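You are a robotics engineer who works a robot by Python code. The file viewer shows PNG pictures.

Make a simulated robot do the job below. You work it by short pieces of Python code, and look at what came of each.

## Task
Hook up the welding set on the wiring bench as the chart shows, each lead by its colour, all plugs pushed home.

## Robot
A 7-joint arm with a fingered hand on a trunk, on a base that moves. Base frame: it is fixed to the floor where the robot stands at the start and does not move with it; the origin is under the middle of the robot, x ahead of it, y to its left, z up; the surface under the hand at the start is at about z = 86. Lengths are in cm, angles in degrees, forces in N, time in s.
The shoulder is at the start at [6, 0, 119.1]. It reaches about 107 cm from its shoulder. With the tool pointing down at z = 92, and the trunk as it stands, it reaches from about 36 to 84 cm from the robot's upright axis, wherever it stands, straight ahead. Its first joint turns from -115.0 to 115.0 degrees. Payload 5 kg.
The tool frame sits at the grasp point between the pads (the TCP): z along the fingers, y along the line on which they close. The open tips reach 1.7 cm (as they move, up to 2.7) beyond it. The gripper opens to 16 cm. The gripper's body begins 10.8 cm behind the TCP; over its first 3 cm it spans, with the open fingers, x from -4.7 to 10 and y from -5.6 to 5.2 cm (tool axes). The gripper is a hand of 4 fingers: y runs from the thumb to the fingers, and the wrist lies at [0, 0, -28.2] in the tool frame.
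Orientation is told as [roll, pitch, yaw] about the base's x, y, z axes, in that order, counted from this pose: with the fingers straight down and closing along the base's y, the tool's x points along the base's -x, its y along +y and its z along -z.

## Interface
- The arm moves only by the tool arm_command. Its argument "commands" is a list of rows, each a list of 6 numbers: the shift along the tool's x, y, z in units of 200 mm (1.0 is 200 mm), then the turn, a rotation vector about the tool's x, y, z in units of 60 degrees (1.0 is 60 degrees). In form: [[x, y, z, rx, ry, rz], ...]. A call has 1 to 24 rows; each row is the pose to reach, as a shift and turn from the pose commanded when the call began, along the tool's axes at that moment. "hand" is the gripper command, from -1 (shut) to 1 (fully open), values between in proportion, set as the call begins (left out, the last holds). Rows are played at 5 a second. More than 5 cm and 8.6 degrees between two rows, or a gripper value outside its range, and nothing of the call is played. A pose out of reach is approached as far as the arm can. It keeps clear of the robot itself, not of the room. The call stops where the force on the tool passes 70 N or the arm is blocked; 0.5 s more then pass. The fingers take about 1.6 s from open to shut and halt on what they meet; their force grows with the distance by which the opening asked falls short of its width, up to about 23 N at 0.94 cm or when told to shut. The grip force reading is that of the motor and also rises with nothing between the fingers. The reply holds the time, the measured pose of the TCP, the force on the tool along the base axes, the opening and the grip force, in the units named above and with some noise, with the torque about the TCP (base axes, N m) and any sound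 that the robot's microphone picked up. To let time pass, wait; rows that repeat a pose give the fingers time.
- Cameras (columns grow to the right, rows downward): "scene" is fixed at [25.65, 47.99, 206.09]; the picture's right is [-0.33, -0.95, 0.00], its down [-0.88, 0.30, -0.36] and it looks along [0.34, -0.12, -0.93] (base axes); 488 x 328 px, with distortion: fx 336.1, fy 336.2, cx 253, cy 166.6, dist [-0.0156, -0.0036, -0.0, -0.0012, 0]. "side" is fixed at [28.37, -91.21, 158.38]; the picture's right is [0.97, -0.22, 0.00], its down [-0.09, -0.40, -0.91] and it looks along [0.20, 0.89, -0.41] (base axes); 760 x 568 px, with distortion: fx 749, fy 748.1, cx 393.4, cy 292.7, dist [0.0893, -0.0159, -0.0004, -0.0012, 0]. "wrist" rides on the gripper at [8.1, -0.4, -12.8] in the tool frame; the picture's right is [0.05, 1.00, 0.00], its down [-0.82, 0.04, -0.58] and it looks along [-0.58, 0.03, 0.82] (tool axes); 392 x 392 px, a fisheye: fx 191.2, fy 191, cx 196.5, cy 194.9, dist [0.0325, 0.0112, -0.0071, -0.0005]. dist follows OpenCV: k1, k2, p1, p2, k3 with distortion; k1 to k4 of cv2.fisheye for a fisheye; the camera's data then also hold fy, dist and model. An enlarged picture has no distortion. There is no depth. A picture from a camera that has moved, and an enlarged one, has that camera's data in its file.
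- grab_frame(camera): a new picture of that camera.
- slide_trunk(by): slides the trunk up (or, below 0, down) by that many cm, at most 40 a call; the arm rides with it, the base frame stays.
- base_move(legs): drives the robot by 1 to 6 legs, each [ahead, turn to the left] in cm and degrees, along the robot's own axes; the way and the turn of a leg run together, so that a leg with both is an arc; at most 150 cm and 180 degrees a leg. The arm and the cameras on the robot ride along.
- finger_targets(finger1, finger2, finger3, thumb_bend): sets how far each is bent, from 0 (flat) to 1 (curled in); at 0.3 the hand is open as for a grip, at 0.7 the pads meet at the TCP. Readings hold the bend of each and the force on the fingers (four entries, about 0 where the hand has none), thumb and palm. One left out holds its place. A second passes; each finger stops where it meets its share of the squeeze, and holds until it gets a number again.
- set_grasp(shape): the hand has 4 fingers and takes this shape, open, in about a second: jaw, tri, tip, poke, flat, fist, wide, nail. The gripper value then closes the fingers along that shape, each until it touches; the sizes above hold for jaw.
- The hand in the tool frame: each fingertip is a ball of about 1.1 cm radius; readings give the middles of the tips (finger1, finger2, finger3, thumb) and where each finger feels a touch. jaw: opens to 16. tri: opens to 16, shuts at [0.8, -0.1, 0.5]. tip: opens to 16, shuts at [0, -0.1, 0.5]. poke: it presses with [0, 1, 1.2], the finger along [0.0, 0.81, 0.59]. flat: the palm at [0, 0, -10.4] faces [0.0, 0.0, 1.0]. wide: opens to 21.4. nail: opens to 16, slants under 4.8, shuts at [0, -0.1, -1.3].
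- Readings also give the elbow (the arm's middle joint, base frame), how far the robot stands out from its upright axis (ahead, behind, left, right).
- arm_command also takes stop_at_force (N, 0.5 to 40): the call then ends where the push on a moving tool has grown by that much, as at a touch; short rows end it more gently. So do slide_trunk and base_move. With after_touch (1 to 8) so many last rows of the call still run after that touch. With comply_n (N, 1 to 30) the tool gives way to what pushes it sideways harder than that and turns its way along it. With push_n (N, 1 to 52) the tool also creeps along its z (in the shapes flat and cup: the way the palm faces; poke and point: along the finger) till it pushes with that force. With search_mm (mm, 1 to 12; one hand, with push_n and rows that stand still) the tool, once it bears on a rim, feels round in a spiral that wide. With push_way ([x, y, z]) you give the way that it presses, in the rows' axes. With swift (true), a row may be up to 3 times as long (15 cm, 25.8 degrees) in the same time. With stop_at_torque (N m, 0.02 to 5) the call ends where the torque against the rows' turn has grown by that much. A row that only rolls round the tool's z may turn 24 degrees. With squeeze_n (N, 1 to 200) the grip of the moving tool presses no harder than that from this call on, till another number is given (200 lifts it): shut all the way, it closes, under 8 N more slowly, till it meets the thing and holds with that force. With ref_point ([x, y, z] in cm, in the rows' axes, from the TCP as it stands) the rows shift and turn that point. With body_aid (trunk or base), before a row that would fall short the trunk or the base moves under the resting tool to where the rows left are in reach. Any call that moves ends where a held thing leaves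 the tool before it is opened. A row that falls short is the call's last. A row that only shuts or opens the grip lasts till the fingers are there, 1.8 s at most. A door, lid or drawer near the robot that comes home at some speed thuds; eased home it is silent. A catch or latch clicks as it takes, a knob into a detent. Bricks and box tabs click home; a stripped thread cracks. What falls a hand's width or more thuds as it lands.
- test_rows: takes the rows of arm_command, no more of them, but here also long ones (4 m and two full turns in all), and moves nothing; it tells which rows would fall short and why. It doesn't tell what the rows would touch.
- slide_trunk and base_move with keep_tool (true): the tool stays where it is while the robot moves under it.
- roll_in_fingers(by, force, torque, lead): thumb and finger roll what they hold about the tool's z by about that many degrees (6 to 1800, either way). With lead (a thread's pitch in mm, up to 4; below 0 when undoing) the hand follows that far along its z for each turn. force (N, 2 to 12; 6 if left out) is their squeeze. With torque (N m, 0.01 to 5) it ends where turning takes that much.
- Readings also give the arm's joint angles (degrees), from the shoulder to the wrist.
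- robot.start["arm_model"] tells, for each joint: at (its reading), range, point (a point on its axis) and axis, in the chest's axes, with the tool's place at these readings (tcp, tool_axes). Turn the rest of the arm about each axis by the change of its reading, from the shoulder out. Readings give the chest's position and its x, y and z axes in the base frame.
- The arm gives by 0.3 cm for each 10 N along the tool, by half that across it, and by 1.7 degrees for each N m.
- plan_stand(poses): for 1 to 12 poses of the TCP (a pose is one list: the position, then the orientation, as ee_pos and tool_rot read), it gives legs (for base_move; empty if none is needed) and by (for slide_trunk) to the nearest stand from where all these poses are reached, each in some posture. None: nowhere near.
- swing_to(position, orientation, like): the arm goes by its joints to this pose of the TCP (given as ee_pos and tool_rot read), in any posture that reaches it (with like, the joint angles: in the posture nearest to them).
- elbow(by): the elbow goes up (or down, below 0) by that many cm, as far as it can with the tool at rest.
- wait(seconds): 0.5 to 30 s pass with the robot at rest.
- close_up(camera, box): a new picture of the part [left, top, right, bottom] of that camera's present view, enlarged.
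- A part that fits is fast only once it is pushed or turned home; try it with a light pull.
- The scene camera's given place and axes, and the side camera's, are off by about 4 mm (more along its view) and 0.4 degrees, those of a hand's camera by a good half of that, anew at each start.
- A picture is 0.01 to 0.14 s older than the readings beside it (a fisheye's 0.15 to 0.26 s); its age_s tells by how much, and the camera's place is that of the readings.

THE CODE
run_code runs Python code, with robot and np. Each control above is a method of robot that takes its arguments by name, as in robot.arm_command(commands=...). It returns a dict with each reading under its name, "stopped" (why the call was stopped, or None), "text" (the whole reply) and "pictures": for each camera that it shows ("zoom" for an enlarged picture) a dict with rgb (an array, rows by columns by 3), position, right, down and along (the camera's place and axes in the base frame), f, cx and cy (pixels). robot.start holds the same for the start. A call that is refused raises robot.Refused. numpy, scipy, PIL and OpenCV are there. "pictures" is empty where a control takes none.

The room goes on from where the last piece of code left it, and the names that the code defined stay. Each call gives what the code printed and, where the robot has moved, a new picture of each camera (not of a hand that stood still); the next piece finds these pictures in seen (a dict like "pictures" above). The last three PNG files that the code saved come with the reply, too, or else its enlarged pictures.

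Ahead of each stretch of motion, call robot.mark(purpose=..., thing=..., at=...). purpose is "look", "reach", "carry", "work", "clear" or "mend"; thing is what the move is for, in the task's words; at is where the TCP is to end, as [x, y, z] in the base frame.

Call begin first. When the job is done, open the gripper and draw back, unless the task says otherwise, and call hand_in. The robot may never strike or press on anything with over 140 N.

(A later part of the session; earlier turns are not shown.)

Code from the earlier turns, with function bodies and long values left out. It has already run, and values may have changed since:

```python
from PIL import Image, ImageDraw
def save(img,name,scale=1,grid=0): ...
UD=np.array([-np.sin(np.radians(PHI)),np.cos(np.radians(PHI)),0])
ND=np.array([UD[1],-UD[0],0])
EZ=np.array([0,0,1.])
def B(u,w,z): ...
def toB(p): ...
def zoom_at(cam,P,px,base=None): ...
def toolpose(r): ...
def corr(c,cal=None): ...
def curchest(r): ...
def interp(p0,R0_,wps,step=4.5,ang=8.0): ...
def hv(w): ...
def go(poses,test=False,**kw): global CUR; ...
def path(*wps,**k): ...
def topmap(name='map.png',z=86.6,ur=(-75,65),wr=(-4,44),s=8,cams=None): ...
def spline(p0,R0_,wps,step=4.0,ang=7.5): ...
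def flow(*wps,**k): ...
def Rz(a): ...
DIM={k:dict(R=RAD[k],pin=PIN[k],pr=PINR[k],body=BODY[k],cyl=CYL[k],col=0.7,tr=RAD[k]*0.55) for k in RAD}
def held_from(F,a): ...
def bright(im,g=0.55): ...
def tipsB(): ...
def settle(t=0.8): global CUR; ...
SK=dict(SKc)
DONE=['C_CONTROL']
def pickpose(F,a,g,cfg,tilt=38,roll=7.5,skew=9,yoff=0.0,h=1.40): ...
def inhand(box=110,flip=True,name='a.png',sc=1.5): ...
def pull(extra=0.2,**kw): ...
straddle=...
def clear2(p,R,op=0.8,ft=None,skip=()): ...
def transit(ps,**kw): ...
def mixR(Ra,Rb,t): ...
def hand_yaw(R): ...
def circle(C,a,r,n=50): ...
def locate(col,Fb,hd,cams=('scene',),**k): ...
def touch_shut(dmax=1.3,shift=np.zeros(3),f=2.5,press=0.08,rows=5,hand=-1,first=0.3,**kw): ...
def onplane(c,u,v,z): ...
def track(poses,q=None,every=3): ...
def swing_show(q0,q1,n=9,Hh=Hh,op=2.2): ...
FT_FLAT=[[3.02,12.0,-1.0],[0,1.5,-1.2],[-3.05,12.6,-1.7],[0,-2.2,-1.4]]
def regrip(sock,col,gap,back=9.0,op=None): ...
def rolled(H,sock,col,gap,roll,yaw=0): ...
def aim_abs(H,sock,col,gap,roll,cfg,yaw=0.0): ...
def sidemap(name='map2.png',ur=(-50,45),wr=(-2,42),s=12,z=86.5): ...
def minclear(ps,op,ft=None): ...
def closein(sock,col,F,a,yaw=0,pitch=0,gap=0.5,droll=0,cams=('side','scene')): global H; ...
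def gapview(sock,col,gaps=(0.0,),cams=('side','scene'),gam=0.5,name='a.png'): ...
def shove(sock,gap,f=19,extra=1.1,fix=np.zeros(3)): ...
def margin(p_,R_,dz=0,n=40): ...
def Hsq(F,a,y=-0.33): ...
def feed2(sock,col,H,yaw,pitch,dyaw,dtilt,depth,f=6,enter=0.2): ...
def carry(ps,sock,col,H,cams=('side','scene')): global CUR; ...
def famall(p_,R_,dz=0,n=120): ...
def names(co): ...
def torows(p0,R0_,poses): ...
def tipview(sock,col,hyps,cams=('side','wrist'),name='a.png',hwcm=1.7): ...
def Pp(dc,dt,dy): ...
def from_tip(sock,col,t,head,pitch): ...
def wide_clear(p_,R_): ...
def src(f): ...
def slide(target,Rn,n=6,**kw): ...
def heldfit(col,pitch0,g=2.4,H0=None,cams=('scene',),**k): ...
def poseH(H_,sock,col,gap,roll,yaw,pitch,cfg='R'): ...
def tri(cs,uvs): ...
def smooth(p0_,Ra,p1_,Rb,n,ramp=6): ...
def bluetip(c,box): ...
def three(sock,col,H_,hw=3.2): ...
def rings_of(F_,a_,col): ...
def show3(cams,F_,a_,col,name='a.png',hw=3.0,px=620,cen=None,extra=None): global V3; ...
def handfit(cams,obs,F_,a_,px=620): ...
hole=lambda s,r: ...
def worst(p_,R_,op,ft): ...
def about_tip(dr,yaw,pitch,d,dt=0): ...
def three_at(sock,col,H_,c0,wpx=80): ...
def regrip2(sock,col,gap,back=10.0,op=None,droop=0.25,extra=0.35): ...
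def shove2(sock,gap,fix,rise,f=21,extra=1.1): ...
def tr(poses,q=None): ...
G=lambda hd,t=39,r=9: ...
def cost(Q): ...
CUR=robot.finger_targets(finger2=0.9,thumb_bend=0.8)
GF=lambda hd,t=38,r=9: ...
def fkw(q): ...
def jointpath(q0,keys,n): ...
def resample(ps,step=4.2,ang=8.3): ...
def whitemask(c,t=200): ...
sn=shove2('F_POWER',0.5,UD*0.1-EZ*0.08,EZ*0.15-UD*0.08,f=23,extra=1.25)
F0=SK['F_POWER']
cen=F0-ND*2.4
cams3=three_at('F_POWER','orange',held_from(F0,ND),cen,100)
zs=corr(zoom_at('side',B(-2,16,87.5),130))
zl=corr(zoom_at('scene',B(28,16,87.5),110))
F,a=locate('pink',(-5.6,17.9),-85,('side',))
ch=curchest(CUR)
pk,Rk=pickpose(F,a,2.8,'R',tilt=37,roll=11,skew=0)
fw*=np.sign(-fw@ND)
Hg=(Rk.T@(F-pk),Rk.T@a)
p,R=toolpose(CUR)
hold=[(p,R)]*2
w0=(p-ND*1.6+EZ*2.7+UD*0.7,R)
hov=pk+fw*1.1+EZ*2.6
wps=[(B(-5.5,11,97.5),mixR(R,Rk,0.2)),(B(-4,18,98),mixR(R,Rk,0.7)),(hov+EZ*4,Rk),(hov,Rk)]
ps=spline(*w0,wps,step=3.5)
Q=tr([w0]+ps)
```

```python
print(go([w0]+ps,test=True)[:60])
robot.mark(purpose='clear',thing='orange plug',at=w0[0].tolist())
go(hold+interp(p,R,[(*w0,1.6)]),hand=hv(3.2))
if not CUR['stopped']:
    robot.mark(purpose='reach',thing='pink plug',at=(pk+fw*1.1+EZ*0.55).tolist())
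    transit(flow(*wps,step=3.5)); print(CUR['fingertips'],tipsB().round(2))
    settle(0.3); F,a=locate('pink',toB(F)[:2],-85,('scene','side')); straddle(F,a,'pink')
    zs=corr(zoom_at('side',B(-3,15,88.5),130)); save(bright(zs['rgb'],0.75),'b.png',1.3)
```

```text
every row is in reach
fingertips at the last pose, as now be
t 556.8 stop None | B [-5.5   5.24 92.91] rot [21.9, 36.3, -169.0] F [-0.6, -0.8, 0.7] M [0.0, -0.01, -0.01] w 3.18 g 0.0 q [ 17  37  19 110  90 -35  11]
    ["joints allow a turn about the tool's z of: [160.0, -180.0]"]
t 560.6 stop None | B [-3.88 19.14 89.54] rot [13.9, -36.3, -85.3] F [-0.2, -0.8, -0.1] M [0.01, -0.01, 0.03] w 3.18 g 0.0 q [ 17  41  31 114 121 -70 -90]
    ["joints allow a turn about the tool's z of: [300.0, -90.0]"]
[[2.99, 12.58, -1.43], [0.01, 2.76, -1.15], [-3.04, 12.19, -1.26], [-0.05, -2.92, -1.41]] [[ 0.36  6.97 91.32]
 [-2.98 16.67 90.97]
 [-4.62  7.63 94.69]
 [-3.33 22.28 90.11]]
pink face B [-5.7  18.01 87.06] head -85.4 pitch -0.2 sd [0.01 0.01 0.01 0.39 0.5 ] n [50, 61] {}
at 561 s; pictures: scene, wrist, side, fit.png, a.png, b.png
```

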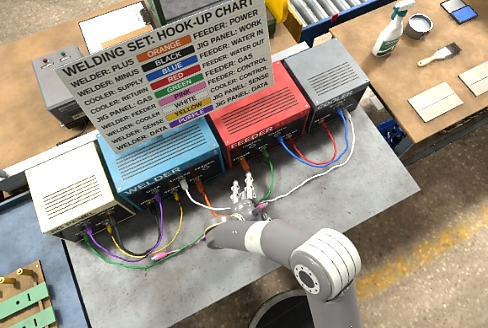

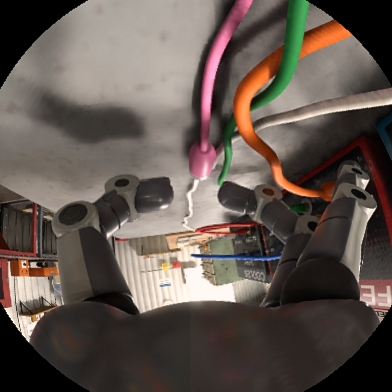

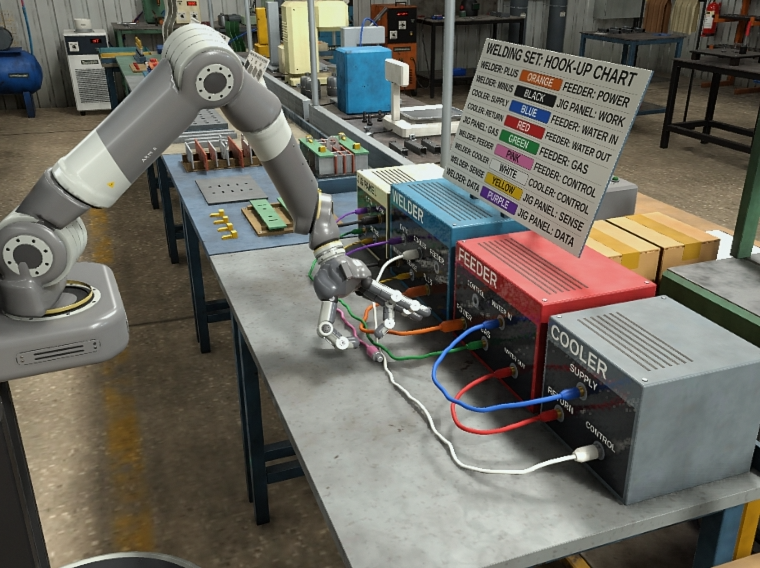

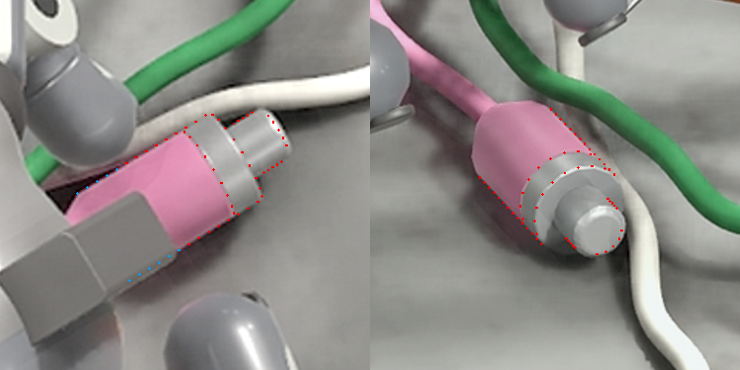

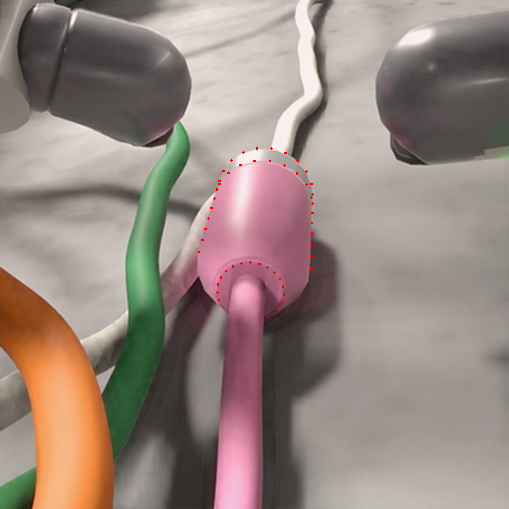

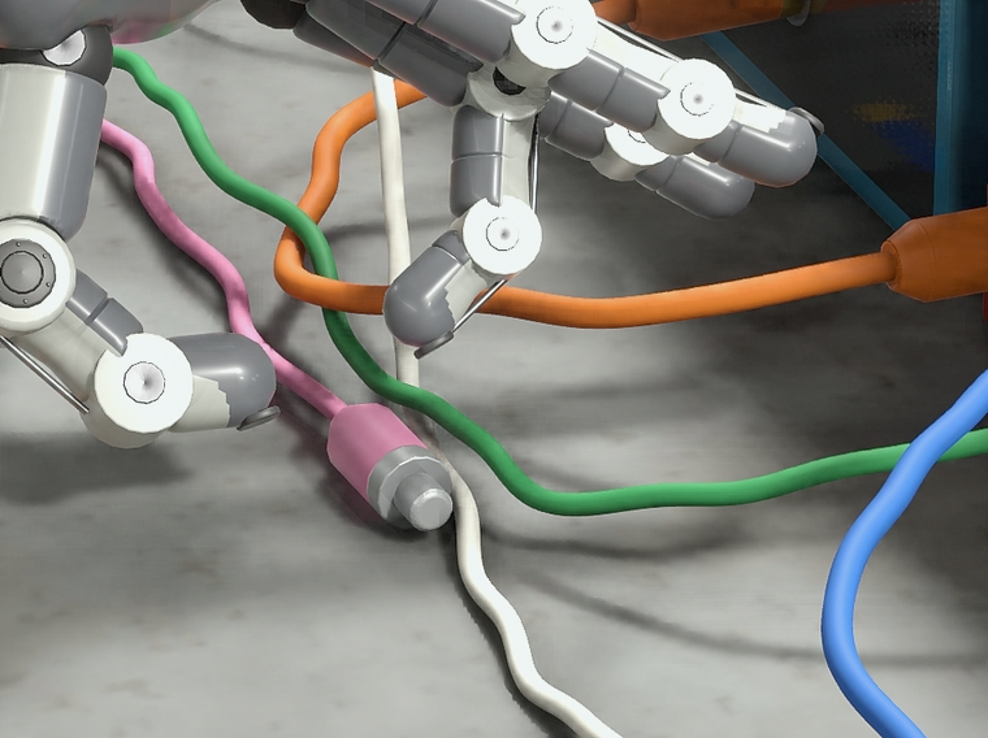

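```python
pp,RR=toolpose(CUR); pa=pp-fw*0.15; pa[2]=pk[2]+0.58; pb=pa+fw*1.4-EZ*0.12; pc=pa+fw*2.7-EZ*0.25; Rc=Rz(-3)@RR
ps=path((pa+EZ*1.2,RR,0.5),(pa,RR,0.4),(pb,RR,0.45),(pc,Rc,0.45))
robot.mark(purpose='work',thing='pink plug (rake it clear of the cords)',at=pc.tolist())
go(ps,stop_at_force=5); print(tipsB().round(2),CUR['finger forces'])
settle(0.3); F,a=locate('pink',(-5.9,20.6),-92,('scene','side')); straddle(F,a,'pink')
zs=corr(zoom_at('side',B(-3,16,88.5),130)); save(bright(zs['rgb'],0.75),'b.png',1.3)
```

```text
t 563.4 stop None | B [-4.03 21.49 87.26] rot [14.1, -36.3, -88.3] F [-0.2, -1.4, -0.2] M [-0.05, -0.01, 0.02] w 3.19 g 0.0 q [ 15  42  29 117 120 -69 -84]
    ["joints allow a turn about the tool's z of: [300.0, -100.0]"]
[[-0.4   9.13 89.08]
 [-3.25 18.99 88.69]
 [-5.34 10.05 92.44]
 [-3.32 24.61 87.82]] [0.0, 0.1, 0.0, 0.1, 0.0, 0.0]
pink face B [-5.6  20.64 86.97] head -92.5 pitch -2.1 sd [0.01 0.02 0.01 0.54 1.16] n [47, 56] {}
at 563 s; pictures: scene, wrist, side, fit.png, a.png, b.png
```

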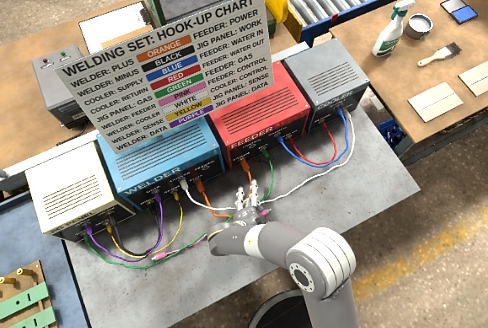

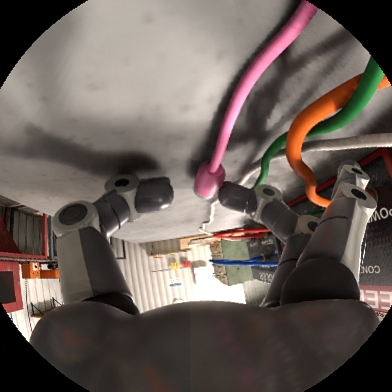

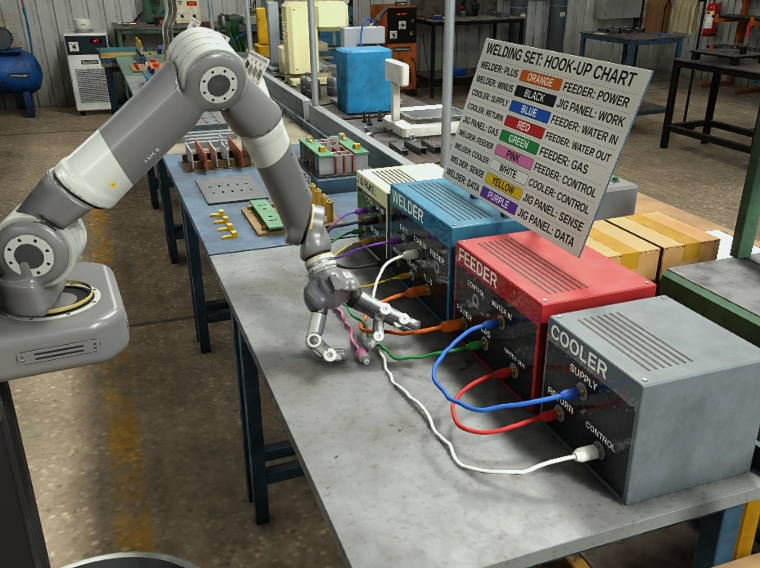

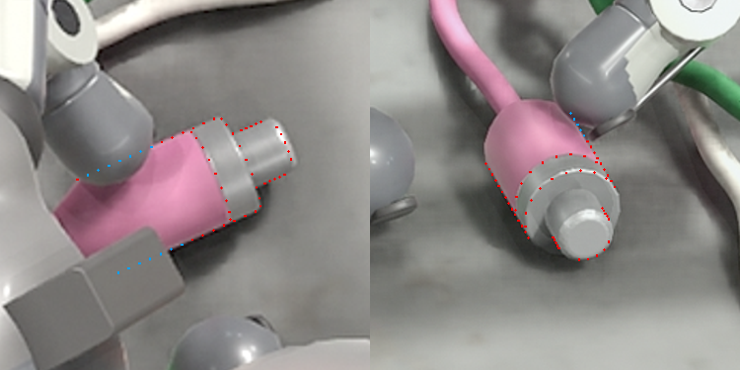

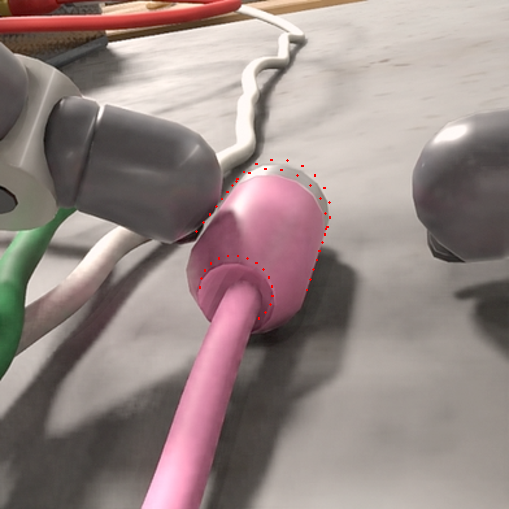

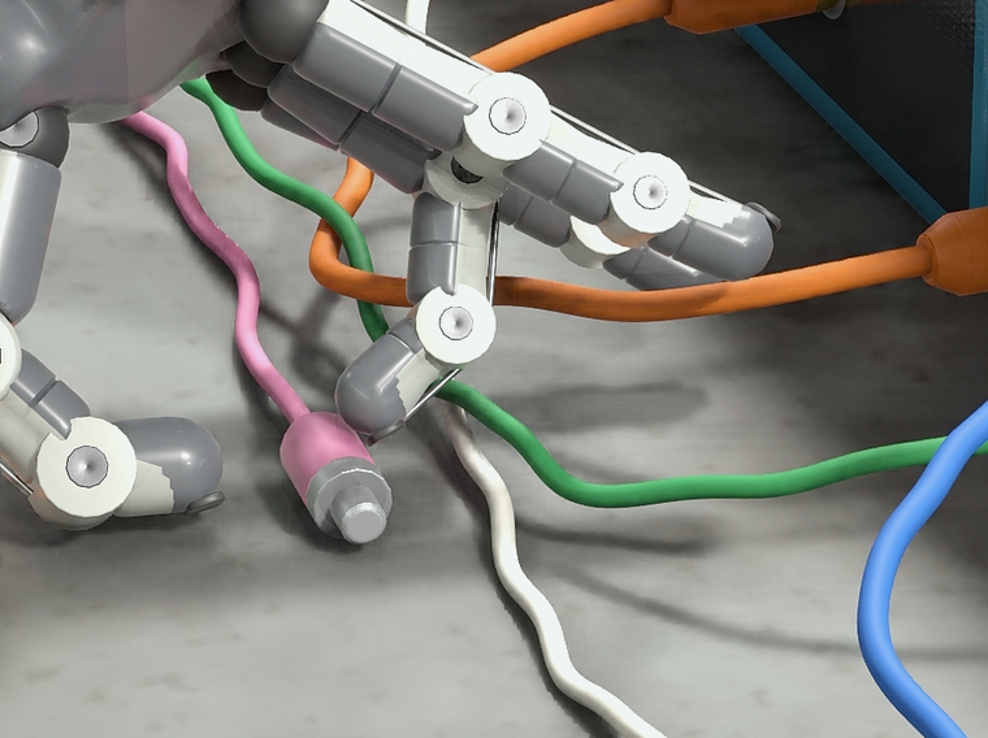

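```python
a=Rz(-93.5)@ND; F[2]=87.05
pk,Rk=pickpose(F,a,2.8,'R',tilt=37,roll=9.5,skew=2,yoff=0.35); pp,RR=toolpose(CUR); print(toB(pk),toB(pp))
robot.mark(purpose='reach',thing='pink plug',at=pk.tolist())
p1=pk.copy(); p1[2]=pp[2]-0.1
go(path((p1,Rk,0.4),(p1-EZ*1.2,Rk,0.28),ang=2),stop_at_force=2.5); print(tipsB()[:,2],CUR['finger forces'])
pp,RR=toolpose(CUR); go([(pp-EZ*0.08,RR)]*5,hand=-1); print(CUR['fingertips'],CUR['finger forces'],CUR['bend']); print(tipsB().round(2))
settle(0.3); F,a=locate('pink',toB(F)[:2],-92,('scene','side')); print(held_from(F,a)); inhand()
zs=corr(zoom_at('side',B(-3,16,88.5),130)); save(bright(zs['rgb'],0.75),'b.png',1.3)
```

```text
[-3.6  20.44 86.73] [-4.11 21.5  87.15]
t 565.2 stop stopped in row 7: the force on the tool changed by as much as was asked; the commanded pose now lies on the row's line, as far along as the tool got | B [-3.48 20.63 86.7 ] rot [11.5, -36.6, -90.2] F [-1.3, 0.4, 1.4] M [-0.01, 0.0, -0.06] w 3.2 g 0.1 q [ 14  45  29 111 126 -73 -86]
    ['touch: [-, -, -, [0.75, -3.0, -0.24]]', "joints allow a turn about the tool's z of: [300.0, -100.0]", "stopped in row 7: the force on the tool changed by as much as was asked; the commanded pose now lies on the row's line, as far along as the tool got"]
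[88.06 88.04 91.47 87.37] [0.0, 0.1, 0.1, 0.0, 1.0, 0.0]
t 567.3 stop None | B [-3.45 20.39 86.77] rot [12.0, -36.5, -90.3] F [0.6, 0.0, 1.9] M [0.09, -0.25, 0.04] w 1.14 g 18.2 q [ 14  45  29 112 126 -72 -86]
    ['mean force: [0.29, 0.07, 0.99]', 'touch: [[3.55, 10.54, 0.58], [-0.11, 0.79, -0.65], -, [0.14, -1.23, -0.63]]', "joints allow a turn about the tool's z of: [300.0, -100.0]"]
[[2.96, 10.59, -0.15], [0.03, 1.52, -1.12], [-2.93, 10.42, 0.08], [0.03, -2.04, -1.43]] [2.7, 10.7, 0.0, 0.0, 10.6, 0.1] [0.17, 0.72, 0.17, 0.57]
[[-1.28  9.61 86.9 ]
 [-2.78 19.02 87.89]
 [-6.09 10.46 90.19]
 [-2.5  22.56 87.54]]
pink face B [-5.59 20.86 87.02] head -93.5 pitch -0.1 sd [0.01 0.01 0.01 0.33 0.48] n [48, 54] {}
(array([-1.78, -0.34,  0.99]), array([-0.8 , -0.04,  0.6 ]))
at 567 s; pictures: scene, wrist, side, fit.png, a.png, b.png
```

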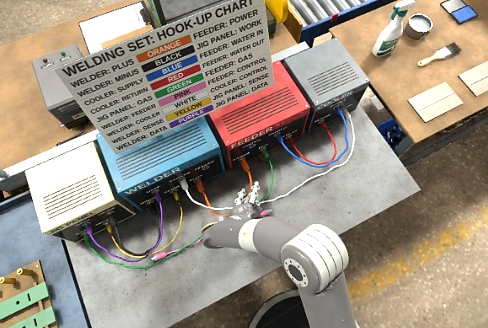

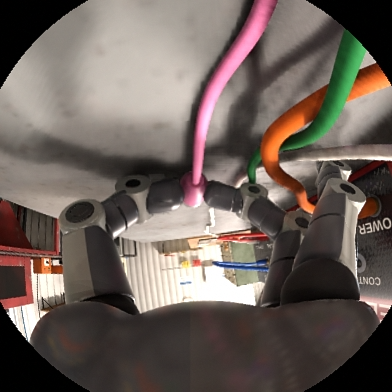

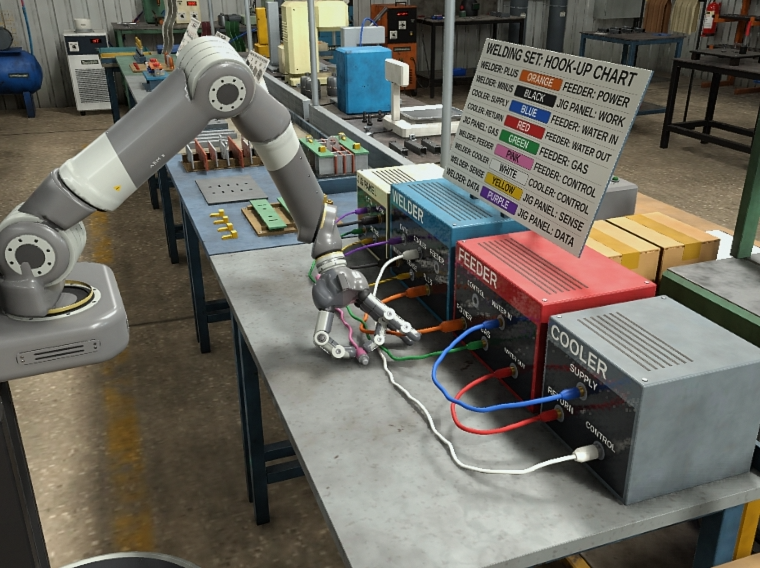

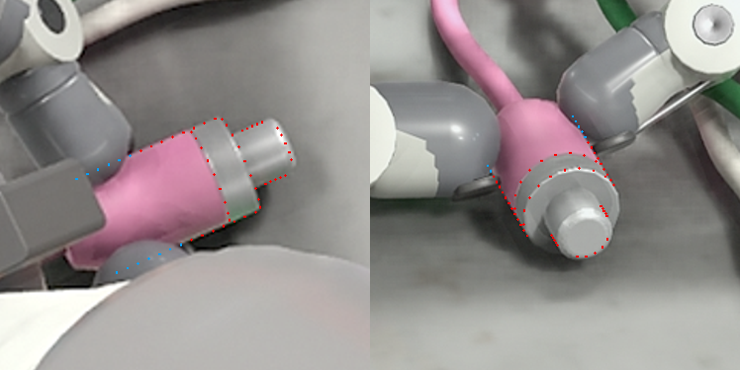

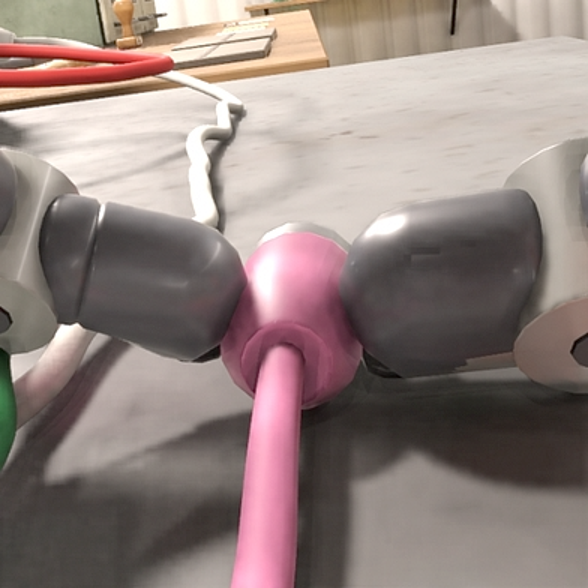

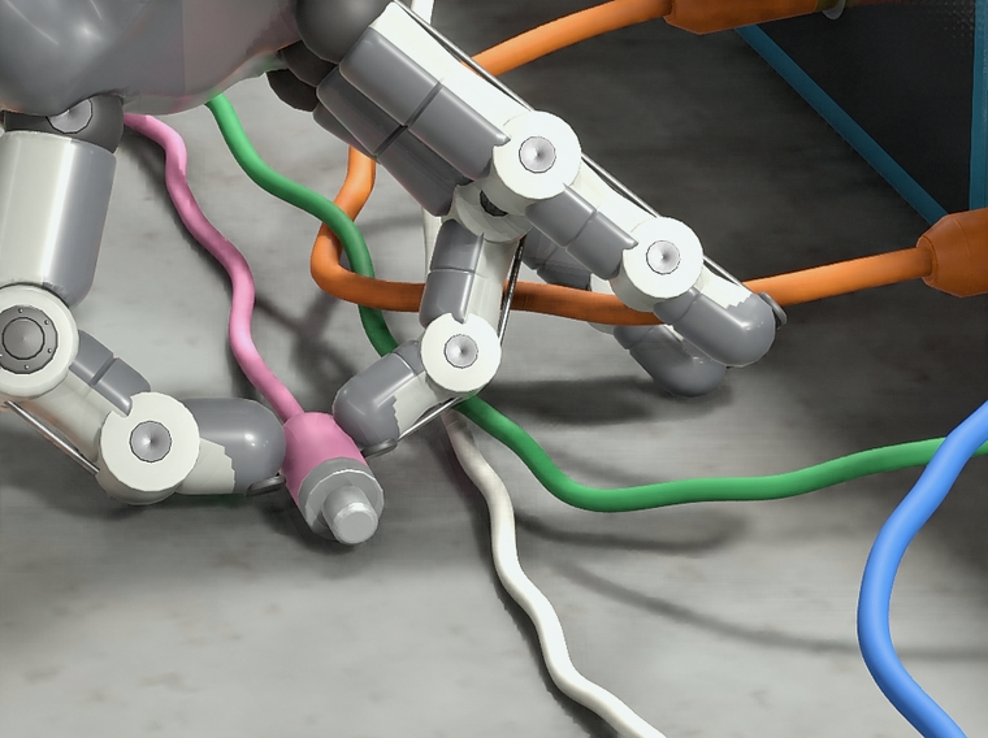

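```python
print(F,a)
print(toolpose(CUR))
```

```text
[51.42 33.81 87.02] [ 0.09 -1.   -0.  ]
(array([51.55, 35.85, 86.79]), array([[ 0.  ,  0.98,  0.21],
       [ 0.8 ,  0.12, -0.58],
       [-0.59,  0.17, -0.79]]))
at 567 s; pictures: none, as the robot has not moved
```

```python
topmap('map.png',ur=(-45,50),wr=(-4,44),s=12)
sidemap('map2.png',ur=(-45,50))
im=robot.grab_frame(camera='side')['pictures']['side']['rgb']; Image.fromarray(im).resize((1520,1136),Image.LANCZOS).save('s.png')
```

```text
at 567 s; pictures: map.png, map2.png, s.png
```

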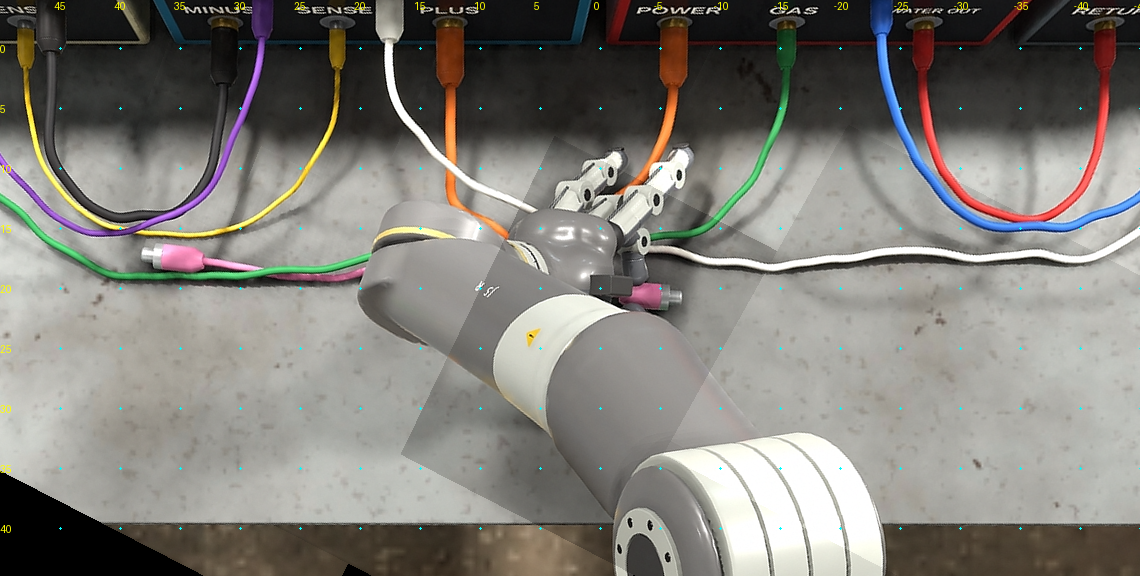

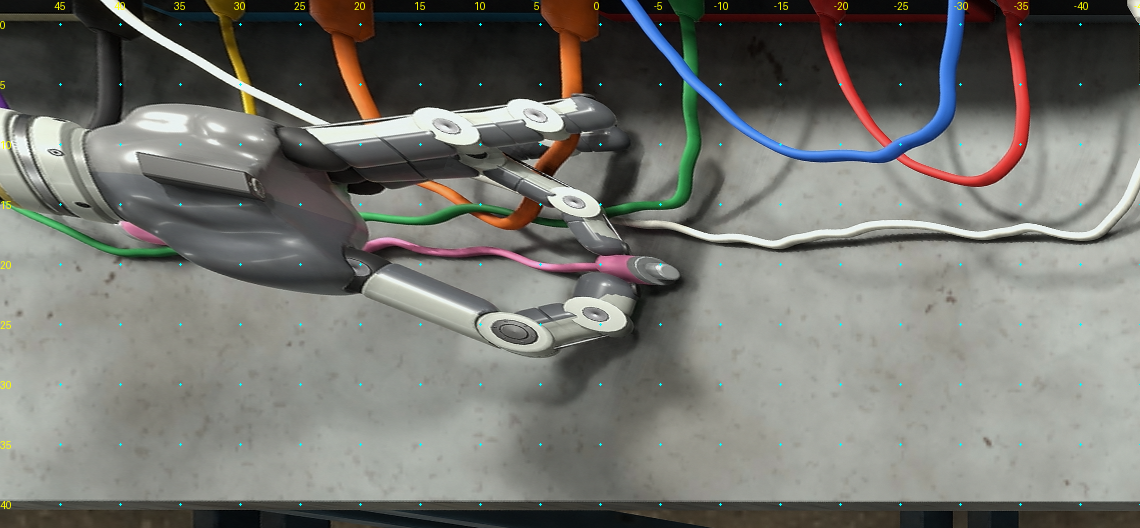

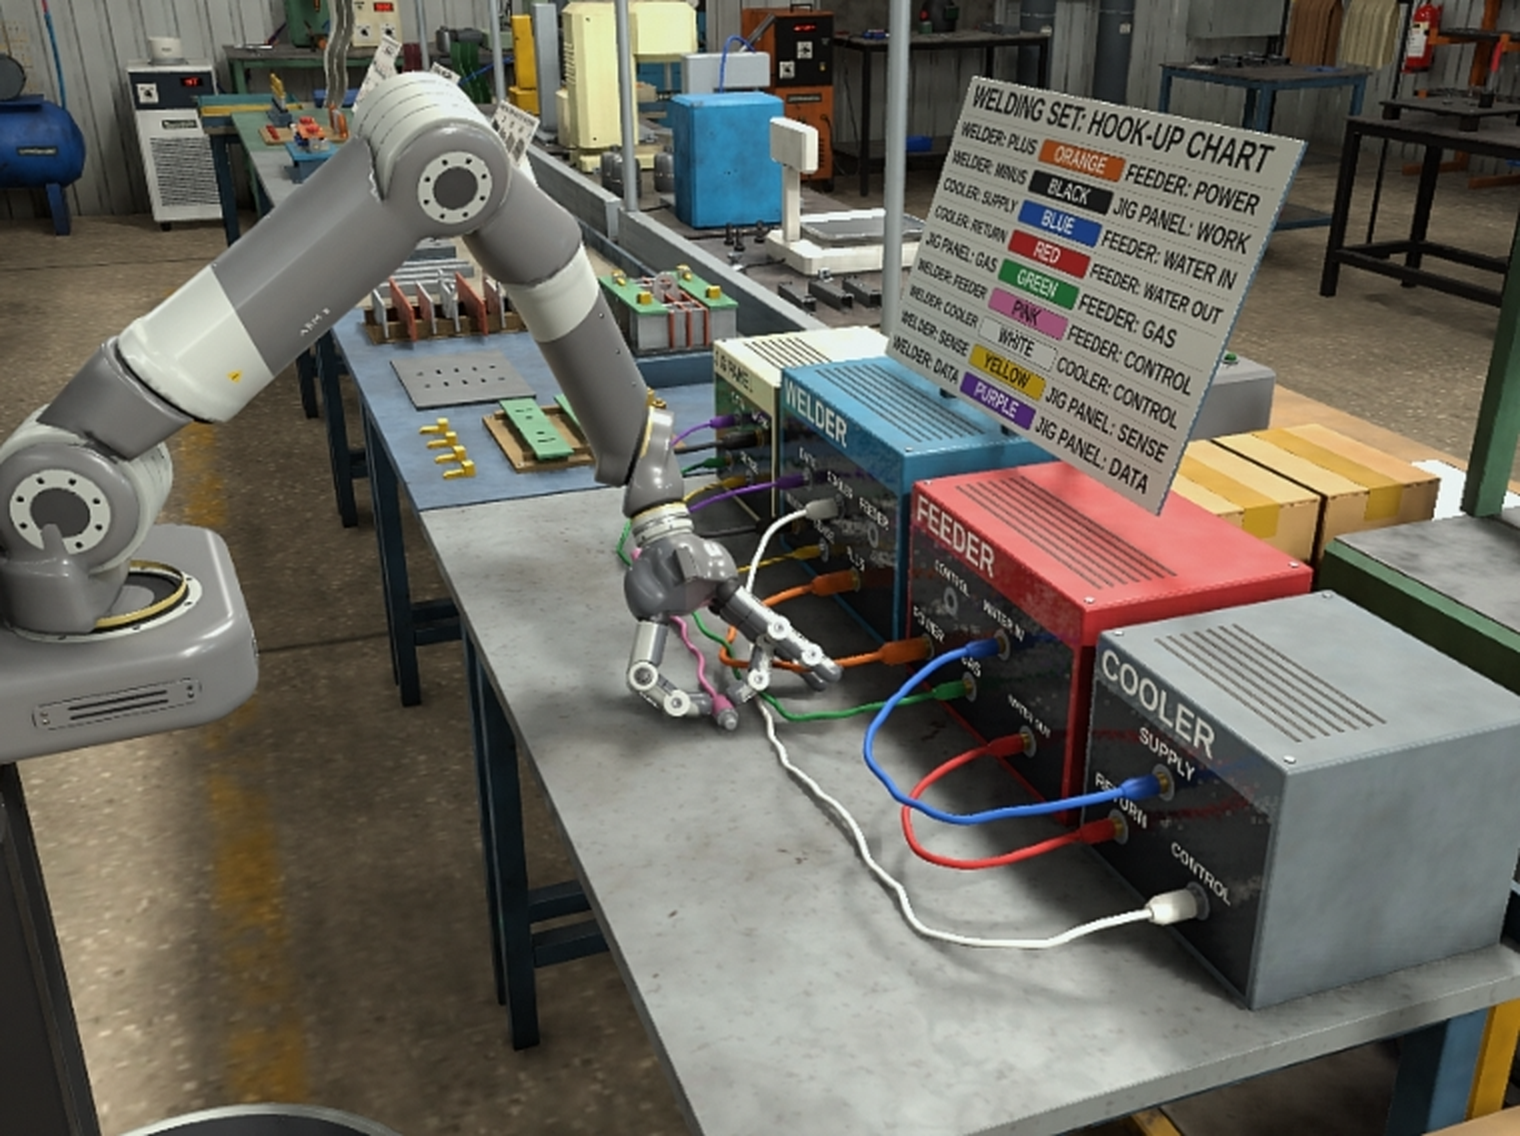

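```python
H=Hsq(F,a,y=-0.27); print(H, CUR['joint angles'], CUR['fingertips'], CUR['finger forces'])
p,R=toolpose(CUR)
np.set_printoptions(precision=1,suppress=True,linewidth=160)
for roll in (10,14,18,22):
    pi_,Ri_=aim_abs(H,'F_CONTROL','pink',2.0,roll,'R',1.0)
    ph,Rh=aim_abs(H,'F_CONTROL','pink',-DIM['pink']['pin']+0.5,roll,'R',1.0)
    print(roll,toB(pi_),clear2(ph,Rh,1.6,FT_FLAT),hand_yaw(Rh))
pi_,Ri_=aim_abs(H,'F_CONTROL','pink',2.0,14,'R',1.0)
w1=(p+EZ*5.2,R)
w2=(B(-13,29,92),G(-96,37,9.5)); w3=(B(-24,34.5,91.5),G(-92,37,9.5))
ps1=interp(p,R,[(p+EZ*1.6,R,0.8),(*w1,1.8)]); ps1+=spline(*w1,[w2,w3],step=3.0)
Q=tr(ps1); print(Q[[0,4,-1]],cost(Q))
for tl in (37,30,22,15):
  for mid in (-55,-35):
    ps2=spline(*w3,[(B(-22,28,95),G(mid,tl,9.5)),(B(-13,17,98.5),G(-15,(tl+37)/2,11)),(pi_,Ri_)])
    Q2=tr(ps2,Q[-1]); print(tl,mid,len(ps2),Q2[-1],cost(Q2),np.abs(np.diff(Q2,axis=0)).max())
```

```text
(array([-1.78, -0.27,  0.99]), array([-0.8,  0. ,  0.6])) [14.2, 44.8, 28.7, 111.6, 125.7, -72.5, -86.2] [[2.96, 10.59, -0.15], [0.03, 1.52, -1.12], [-2.93, 10.42, 0.08], [0.03, -2.04, -1.43]] [2.7, 10.7, 0.0, 0.0, 10.6, 0.1]
10 [-9.7  4.6 97.8] {'table': 11.07, 'panel': 0.17, 'plug': (2.6, 'F_WIN'), 'cord': (2.3, 'F_WIN')} 0.9060219586791528
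14 [-9.7  4.6 97.8] {'table': 10.76, 'panel': 0.17, 'plug': (2.3, 'F_WIN'), 'cord': (1.8, 'F_WIN')} 0.8926698229312772
18 [-9.7  4.6 97.8] {'table': 10.44, 'panel': 0.16, 'plug': (2.0, 'F_WIN'), 'cord': (1.2, 'F_WIN')} 0.8749684043008141
22 [-9.7  4.6 97.9] {'table': 10.13, 'panel': 0.15, 'plug': (1.7, 'F_WIN'), 'cord': (0.8, 'F_WIN')} 0.8530040019595562
[[ 14.2  44.8  28.7 111.6 125.7 -72.5 -86.2]
 [ 16.2  38.6  31.2 112.4 130.9 -74.5 -91.1]
 [ 41.1  25.1  24.4 136.4 101.6 -50.1 -95.9]] [26.9 19.7  9.3 24.8 34.5 26.3 11.8]
37 -55 14 [  48.5   37.5   33.5  103.4   17.6   16.8 -133.5] [36.4 28.8 25.4 40.1 84.  66.9 37.7] 8.169656464963339
37 -35 15 [  53.1   39.7   40.   103.4    1.2   15.8 -119.1] [ 51.3  29.   22.3  47.9 100.4  65.9  23.8] 11.388482557799371
30 -55 14 [  30.4   33.3   10.   103.4   50.7   25.2 -163.3] [37.6 28.3 24.3 36.6 65.5 75.3 88.5] 18.223167411058284
30 -35 15 [  45.9   36.6   30.1  103.4   24.8   17.7 -140. ] [43.8 28.1 14.8 43.8 76.9 67.8 44.1] 8.150746433638915
22 -55 15 [  46.3  124.9  142.1  107.6  108.4 -153.2 -171.9] [105.1 131.4 117.7  30.4  41.2 166.4  76. ] 32.89868824806483
22 -35 16 [  20.4   33.    -2.6  103.4   59.3   30.8 -170.9] [ 68.2  26.3  72.7  40.1  86.1  80.8 122.2] 46.302089997708876
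15 -55 15 [  50.4  121.9  134.9  109.1  104.8 -145.3 -171.4] [103.2 120.6 110.5  28.3  37.9 153.8  75.5] 34.754670107148115
15 -35 16 [  50.6  121.7  134.6  109.2  104.8 -145.2 -171.2] [112.4 122.4 110.2  31.9  52.7 168.2  78.3] 35.59080367216314
at 567 s; pictures: none, as the robot has not moved
```

```python
print([ (j.get('range')) for j in robot.start['arm_model']['joints']] if isinstance(robot.start['arm_model'],dict) and 'joints' in robot.start['arm_model'] else robot.start['arm_model'])
ps2=spline(*w3,[(B(-22,28,95),G(-55,37,9.5)),(B(-13,17,98.5),G(-15,37,11)),(pi_,Ri_)])
Q2=tr(ps2,Q[-1]); print(Q2)
pk=(B(11,24.5,86.8),G(72,37,9.5))
ps3=spline(pi_,Ri_,[(B(-7,12,101),G(10,37,12)),(B(5,23,95),G(60,37,9.5)),pk]); Q3=tr(ps3,Q2[-1]); print(Q3[[0,4,8,-1]],cost(Q3))
pj,Rj=aim_abs(H,'W_FEEDER','pink',2.0,26,'R',1.0)
ps4=spline(*pk,[(B(11,24,93),G(60,37,12)),(B(8,13,98.5),G(12,37,22)),(pj,Rj)]); Q4=tr(ps4,Q3[-1]); print(Q4[[0,4,8,-1]],cost(Q4))
```

```text
{'at': [-9.5, 9.11, 7.77, 98.09, -26.53, 86.63, -97.7], 'range': [[-112.0, 112.0], [-18.0, 155.0], [-147.0, 147.0], [2.0, 147.0], [-164.0, 164.0], [-164.0, 164.0], [-172.0, 172.0]], 'point': [[6.0, -0.01, -9.99], [6.0, -0.01, 0.01], [7.81, 0.29, 11.47], [15.76, 2.16, 37.59], [28.36, 6.05, 37.66], [52.72, 13.76, 29.8], [52.72, 13.76, 22.8]], 'axis': [[0.0, 0.0001, -1.0], [-0.1651, 0.9863, 0.0001], [0.1562, 0.026, 0.9874], [-0.2952, 0.9552, 0.0215], [0.9112, 0.2882, -0.2943], [0.1159, 0.8582, -0.5001], [-0.0001, 0.0001, -1.0]], 'slides': [False, False, False, False, False, False, False], 'tcp': [52.72, 13.76, 1.62], 'tool_axes': [[-1.0, -0.0001, 0.0001], [-0.0001, 1.0, 0.0001], [-0.0001, 0.0001, -1.0]]}
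[[  41.1   25.1   24.4  136.4  101.6  -50.1  -95.9]
 [  43.1   23.2   25.2  138.    94.8  -46.1  -99.2]
 [  45.2   21.4   26.   139.1   87.8  -41.8 -102.6]
 [  47.3   19.9   26.8  139.8   80.7  -37.2 -105.9]
 [  49.5   18.7   27.6  139.9   73.3  -32.4 -108.9]
 [  51.9   17.9   28.6  139.5   65.6  -27.4 -111.6]
 [  54.5   17.3   30.2  138.7   57.4  -22.2 -113.5]
 [  57.    16.9   32.7  137.7   49.9  -17.3 -115. ]
 [  59.5   17.1   35.8  136.1   43.   -12.8 -116.4]
 [  61.7   18.4   39.2  133.8   37.    -8.5 -118.6]
 [  63.    20.8   41.7  130.5   31.9   -4.3 -121.9]
 [  61.7   24.5   41.7  125.5   27.7    0.5 -126.1]
 [  57.    28.5   38.7  118.8   24.6    5.8 -129.2]
 [  52.4   32.8   35.8  111.5   21.2   11.2 -131.5]
 [  48.5   37.5   33.5  103.4   17.6   16.8 -133.5]]
[[  48.5   37.5   33.5  103.4   17.6   16.8 -133.5]
 [  70.3   32.1   53.8  117.9   13.8   25.5 -155.6]
 [  72.4   41.5   60.2  119.6   -3.7   36.  -170.2]
 [  59.5   57.2   55.7  116.7  -22.1   35.3 -171.3]] [38.3 33.6 33.8 19.6 40.  24.8 38. ]
[[  59.5   57.2   55.7  116.7  -22.1   35.3 -171.3]
 [  67.7   44.2   63.6  124.5   -4.9   24.8 -151. ]
 [  61.7   37.8   58.8  122.1   10.8   11.6 -130. ]
 [  42.9   39.9   44.1  109.3   19.7    6.1 -116.1]] [33.7 23.3 27.8 23.4 41.8 29.2 55.2]
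at 567 s; pictures: none, as the robot has not moved
```

```python
ch=curchest(CUR)
print('w3'); famall(*w3)
print('F_CONTROL'); famall(pi_,Ri_)
print('pick'); famall(*pk)
print('W_FEEDER'); famall(pj,Rj)
def desc(p_,R_):
    av=R_@H[1]; ab=np.array([av@UD,av@ND,av[2]]); y=R_[:,1]
    return np.r_[toB(p_),np.degrees(np.arctan2(ab[0],ab[1])),np.degrees(np.arcsin(ab[2])),np.degrees(np.arcsin(y[2]))]
print(desc(p,R),desc(pi_,Ri_))
```

```text
w3
   [-74, 136, 73, 23, -81] [-60, 136, -13, 6, 5] [-51, 136, -63, 12, 50] [-45, 136, -74, 16, 57] [-14, 136, -93, 33, 62] [1, 136, -98, 40, 61] [27, 136, -106, 52, 57] [73, 136, -137, 100, 34]
   [-79, 136, -87, -33, 110] [-62, 136, -158, -7, 158] [-45, 136, 114, -16, -115] [-29, 136, 106, -26, -105] [-14, 136, 104, -33, -101] [1, 136, 102, -39, -99] [39, 136, 101, -58, -94] [87, 136, 117, -145, -70]
F_CONTROL
   [-89, 103, 87, 106, 168] [-63, 103, 80, 71, 172] [-1, 103, 58, 30, -170] [20, 103, 40, 21, -154] [32, 103, 21, 17, -137] [36, 103, 12, 16, -128] [51, 103, -32, 17, -92] [91, 103, -109, 60, -68]
   [-56, 103, -67, -64, 28] [-31, 103, -85, -45, 23] [-17, 103, -94, -38, 23] [3, 103, -110, -28, 26] [15, 103, -122, -23, 33] [37, 103, -162, -16, 61] [54, 103, 149, -19, 104] [81, 103, 109, -46, 140]
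pick
   [-64, 117, 58, 111, 93] [-32, 117, 54, 75, 111] [-19, 117, 51, 65, 117] [14, 117, 36, 47, 135] [44, 117, 3, 35, 168] [56, 117, -24, 36, -170] [71, 117, -61, 47, -146] [84, 117, -89, 68, -139]
   [-76, 117, -22, -138, 4] [-28, 117, -88, -71, -27] [-11, 117, -100, -60, -27] [2, 117, -110, -53, -24] [28, 117, -134, -41, -12] [45, 117, -162, -35, 8] [63, 117, 160, -39, 42] [82, 117, 130, -64, 75]
W_FEEDER
   [2, 109, 79, 27, -172] [12, 109, 76, 22, -169] [28, 109, 66, 14, -160] [35, 109, 56, 10, -151] [43, 109, 26, 6, -122] [48, 109, -8, 6, -90] [53, 109, -47, 8, -55] [92, 109, -118, 57, -43]
   [-50, 109, -62, -58, 34] [-22, 109, -76, -40, 25] [0, 109, -86, -28, 22] [22, 109, -100, -17, 24] [43, 109, -148, -7, 59] [50, 109, 154, -6, 113] [61, 109, 113, -14, 152] [99, 109, 91, -69, 168]
[ -3.6  20.4  86.8 -91.4   0.2   9.6] [-9.7  4.6 97.8  0.9  0.  14. ]
at 567 s; pictures: none, as the robot has not moved
```

```python
p,R=toolpose(CUR)
w1=(p+EZ*5.4,R); w2=(B(-11,28,92.2),G(-94,37,9.5)); w3=(B(-21,33,91.5),G(-90,37,9.5))
ps1=interp(p,R,[(p+EZ*1.6,R,0.8),(*w1,1.9)]); ps1+=spline(*w1,[w2,w3],step=2.6)
print(len(ps1),minclear(ps1[4:],1.6,CUR['fingertips']))
robot.mark(purpose='carry',thing='pink lead, drawn out from behind the green cord on the way to FEEDER CONTROL',at=ps1[-1][0].tolist())
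ok=transit(ps1); print(CUR['fingertips'],CUR['finger forces'],CUR['joint angles'])
topmap('map.png',ur=(-45,50),wr=(-4,44),s=12)
sidemap('map2.png',ur=(-45,50))
```

```text
13 {'table': 4.49, 'panel': 10.86, 'plug': (6.4, 'F_POWER'), 'cord': (2.6, 'F_POWER')}
t 570.4 stop None | B [-20.8  33.1  91.5] rot [11.1, -36.7, -88.7] F [-0.2, 0.9, -1.0] M [-0.03, -0.03, -0.01] w 1.11 g 11.7 q [ 37  26  26 136 106 -53 -95]
    ['touch: [-, [0.08, 0.82, -0.61], -, [0.22, -1.22, -0.57]]', "joints allow a turn about the tool's z of: [270.0, -80.0]"]
[[2.99, 9.37, 0.46], [-0.04, 1.52, -1.12], [-2.96, 10.1, 0.28], [0.03, -2.04, -1.43]] [0.0, 8.8, 0.0, 0.1, 8.5, 0.0] [37.0, 25.5, 25.7, 136.0, 105.7, -52.8, -95.3]
at 570 s; pictures: scene, wrist, side, map.png, map2.png
```

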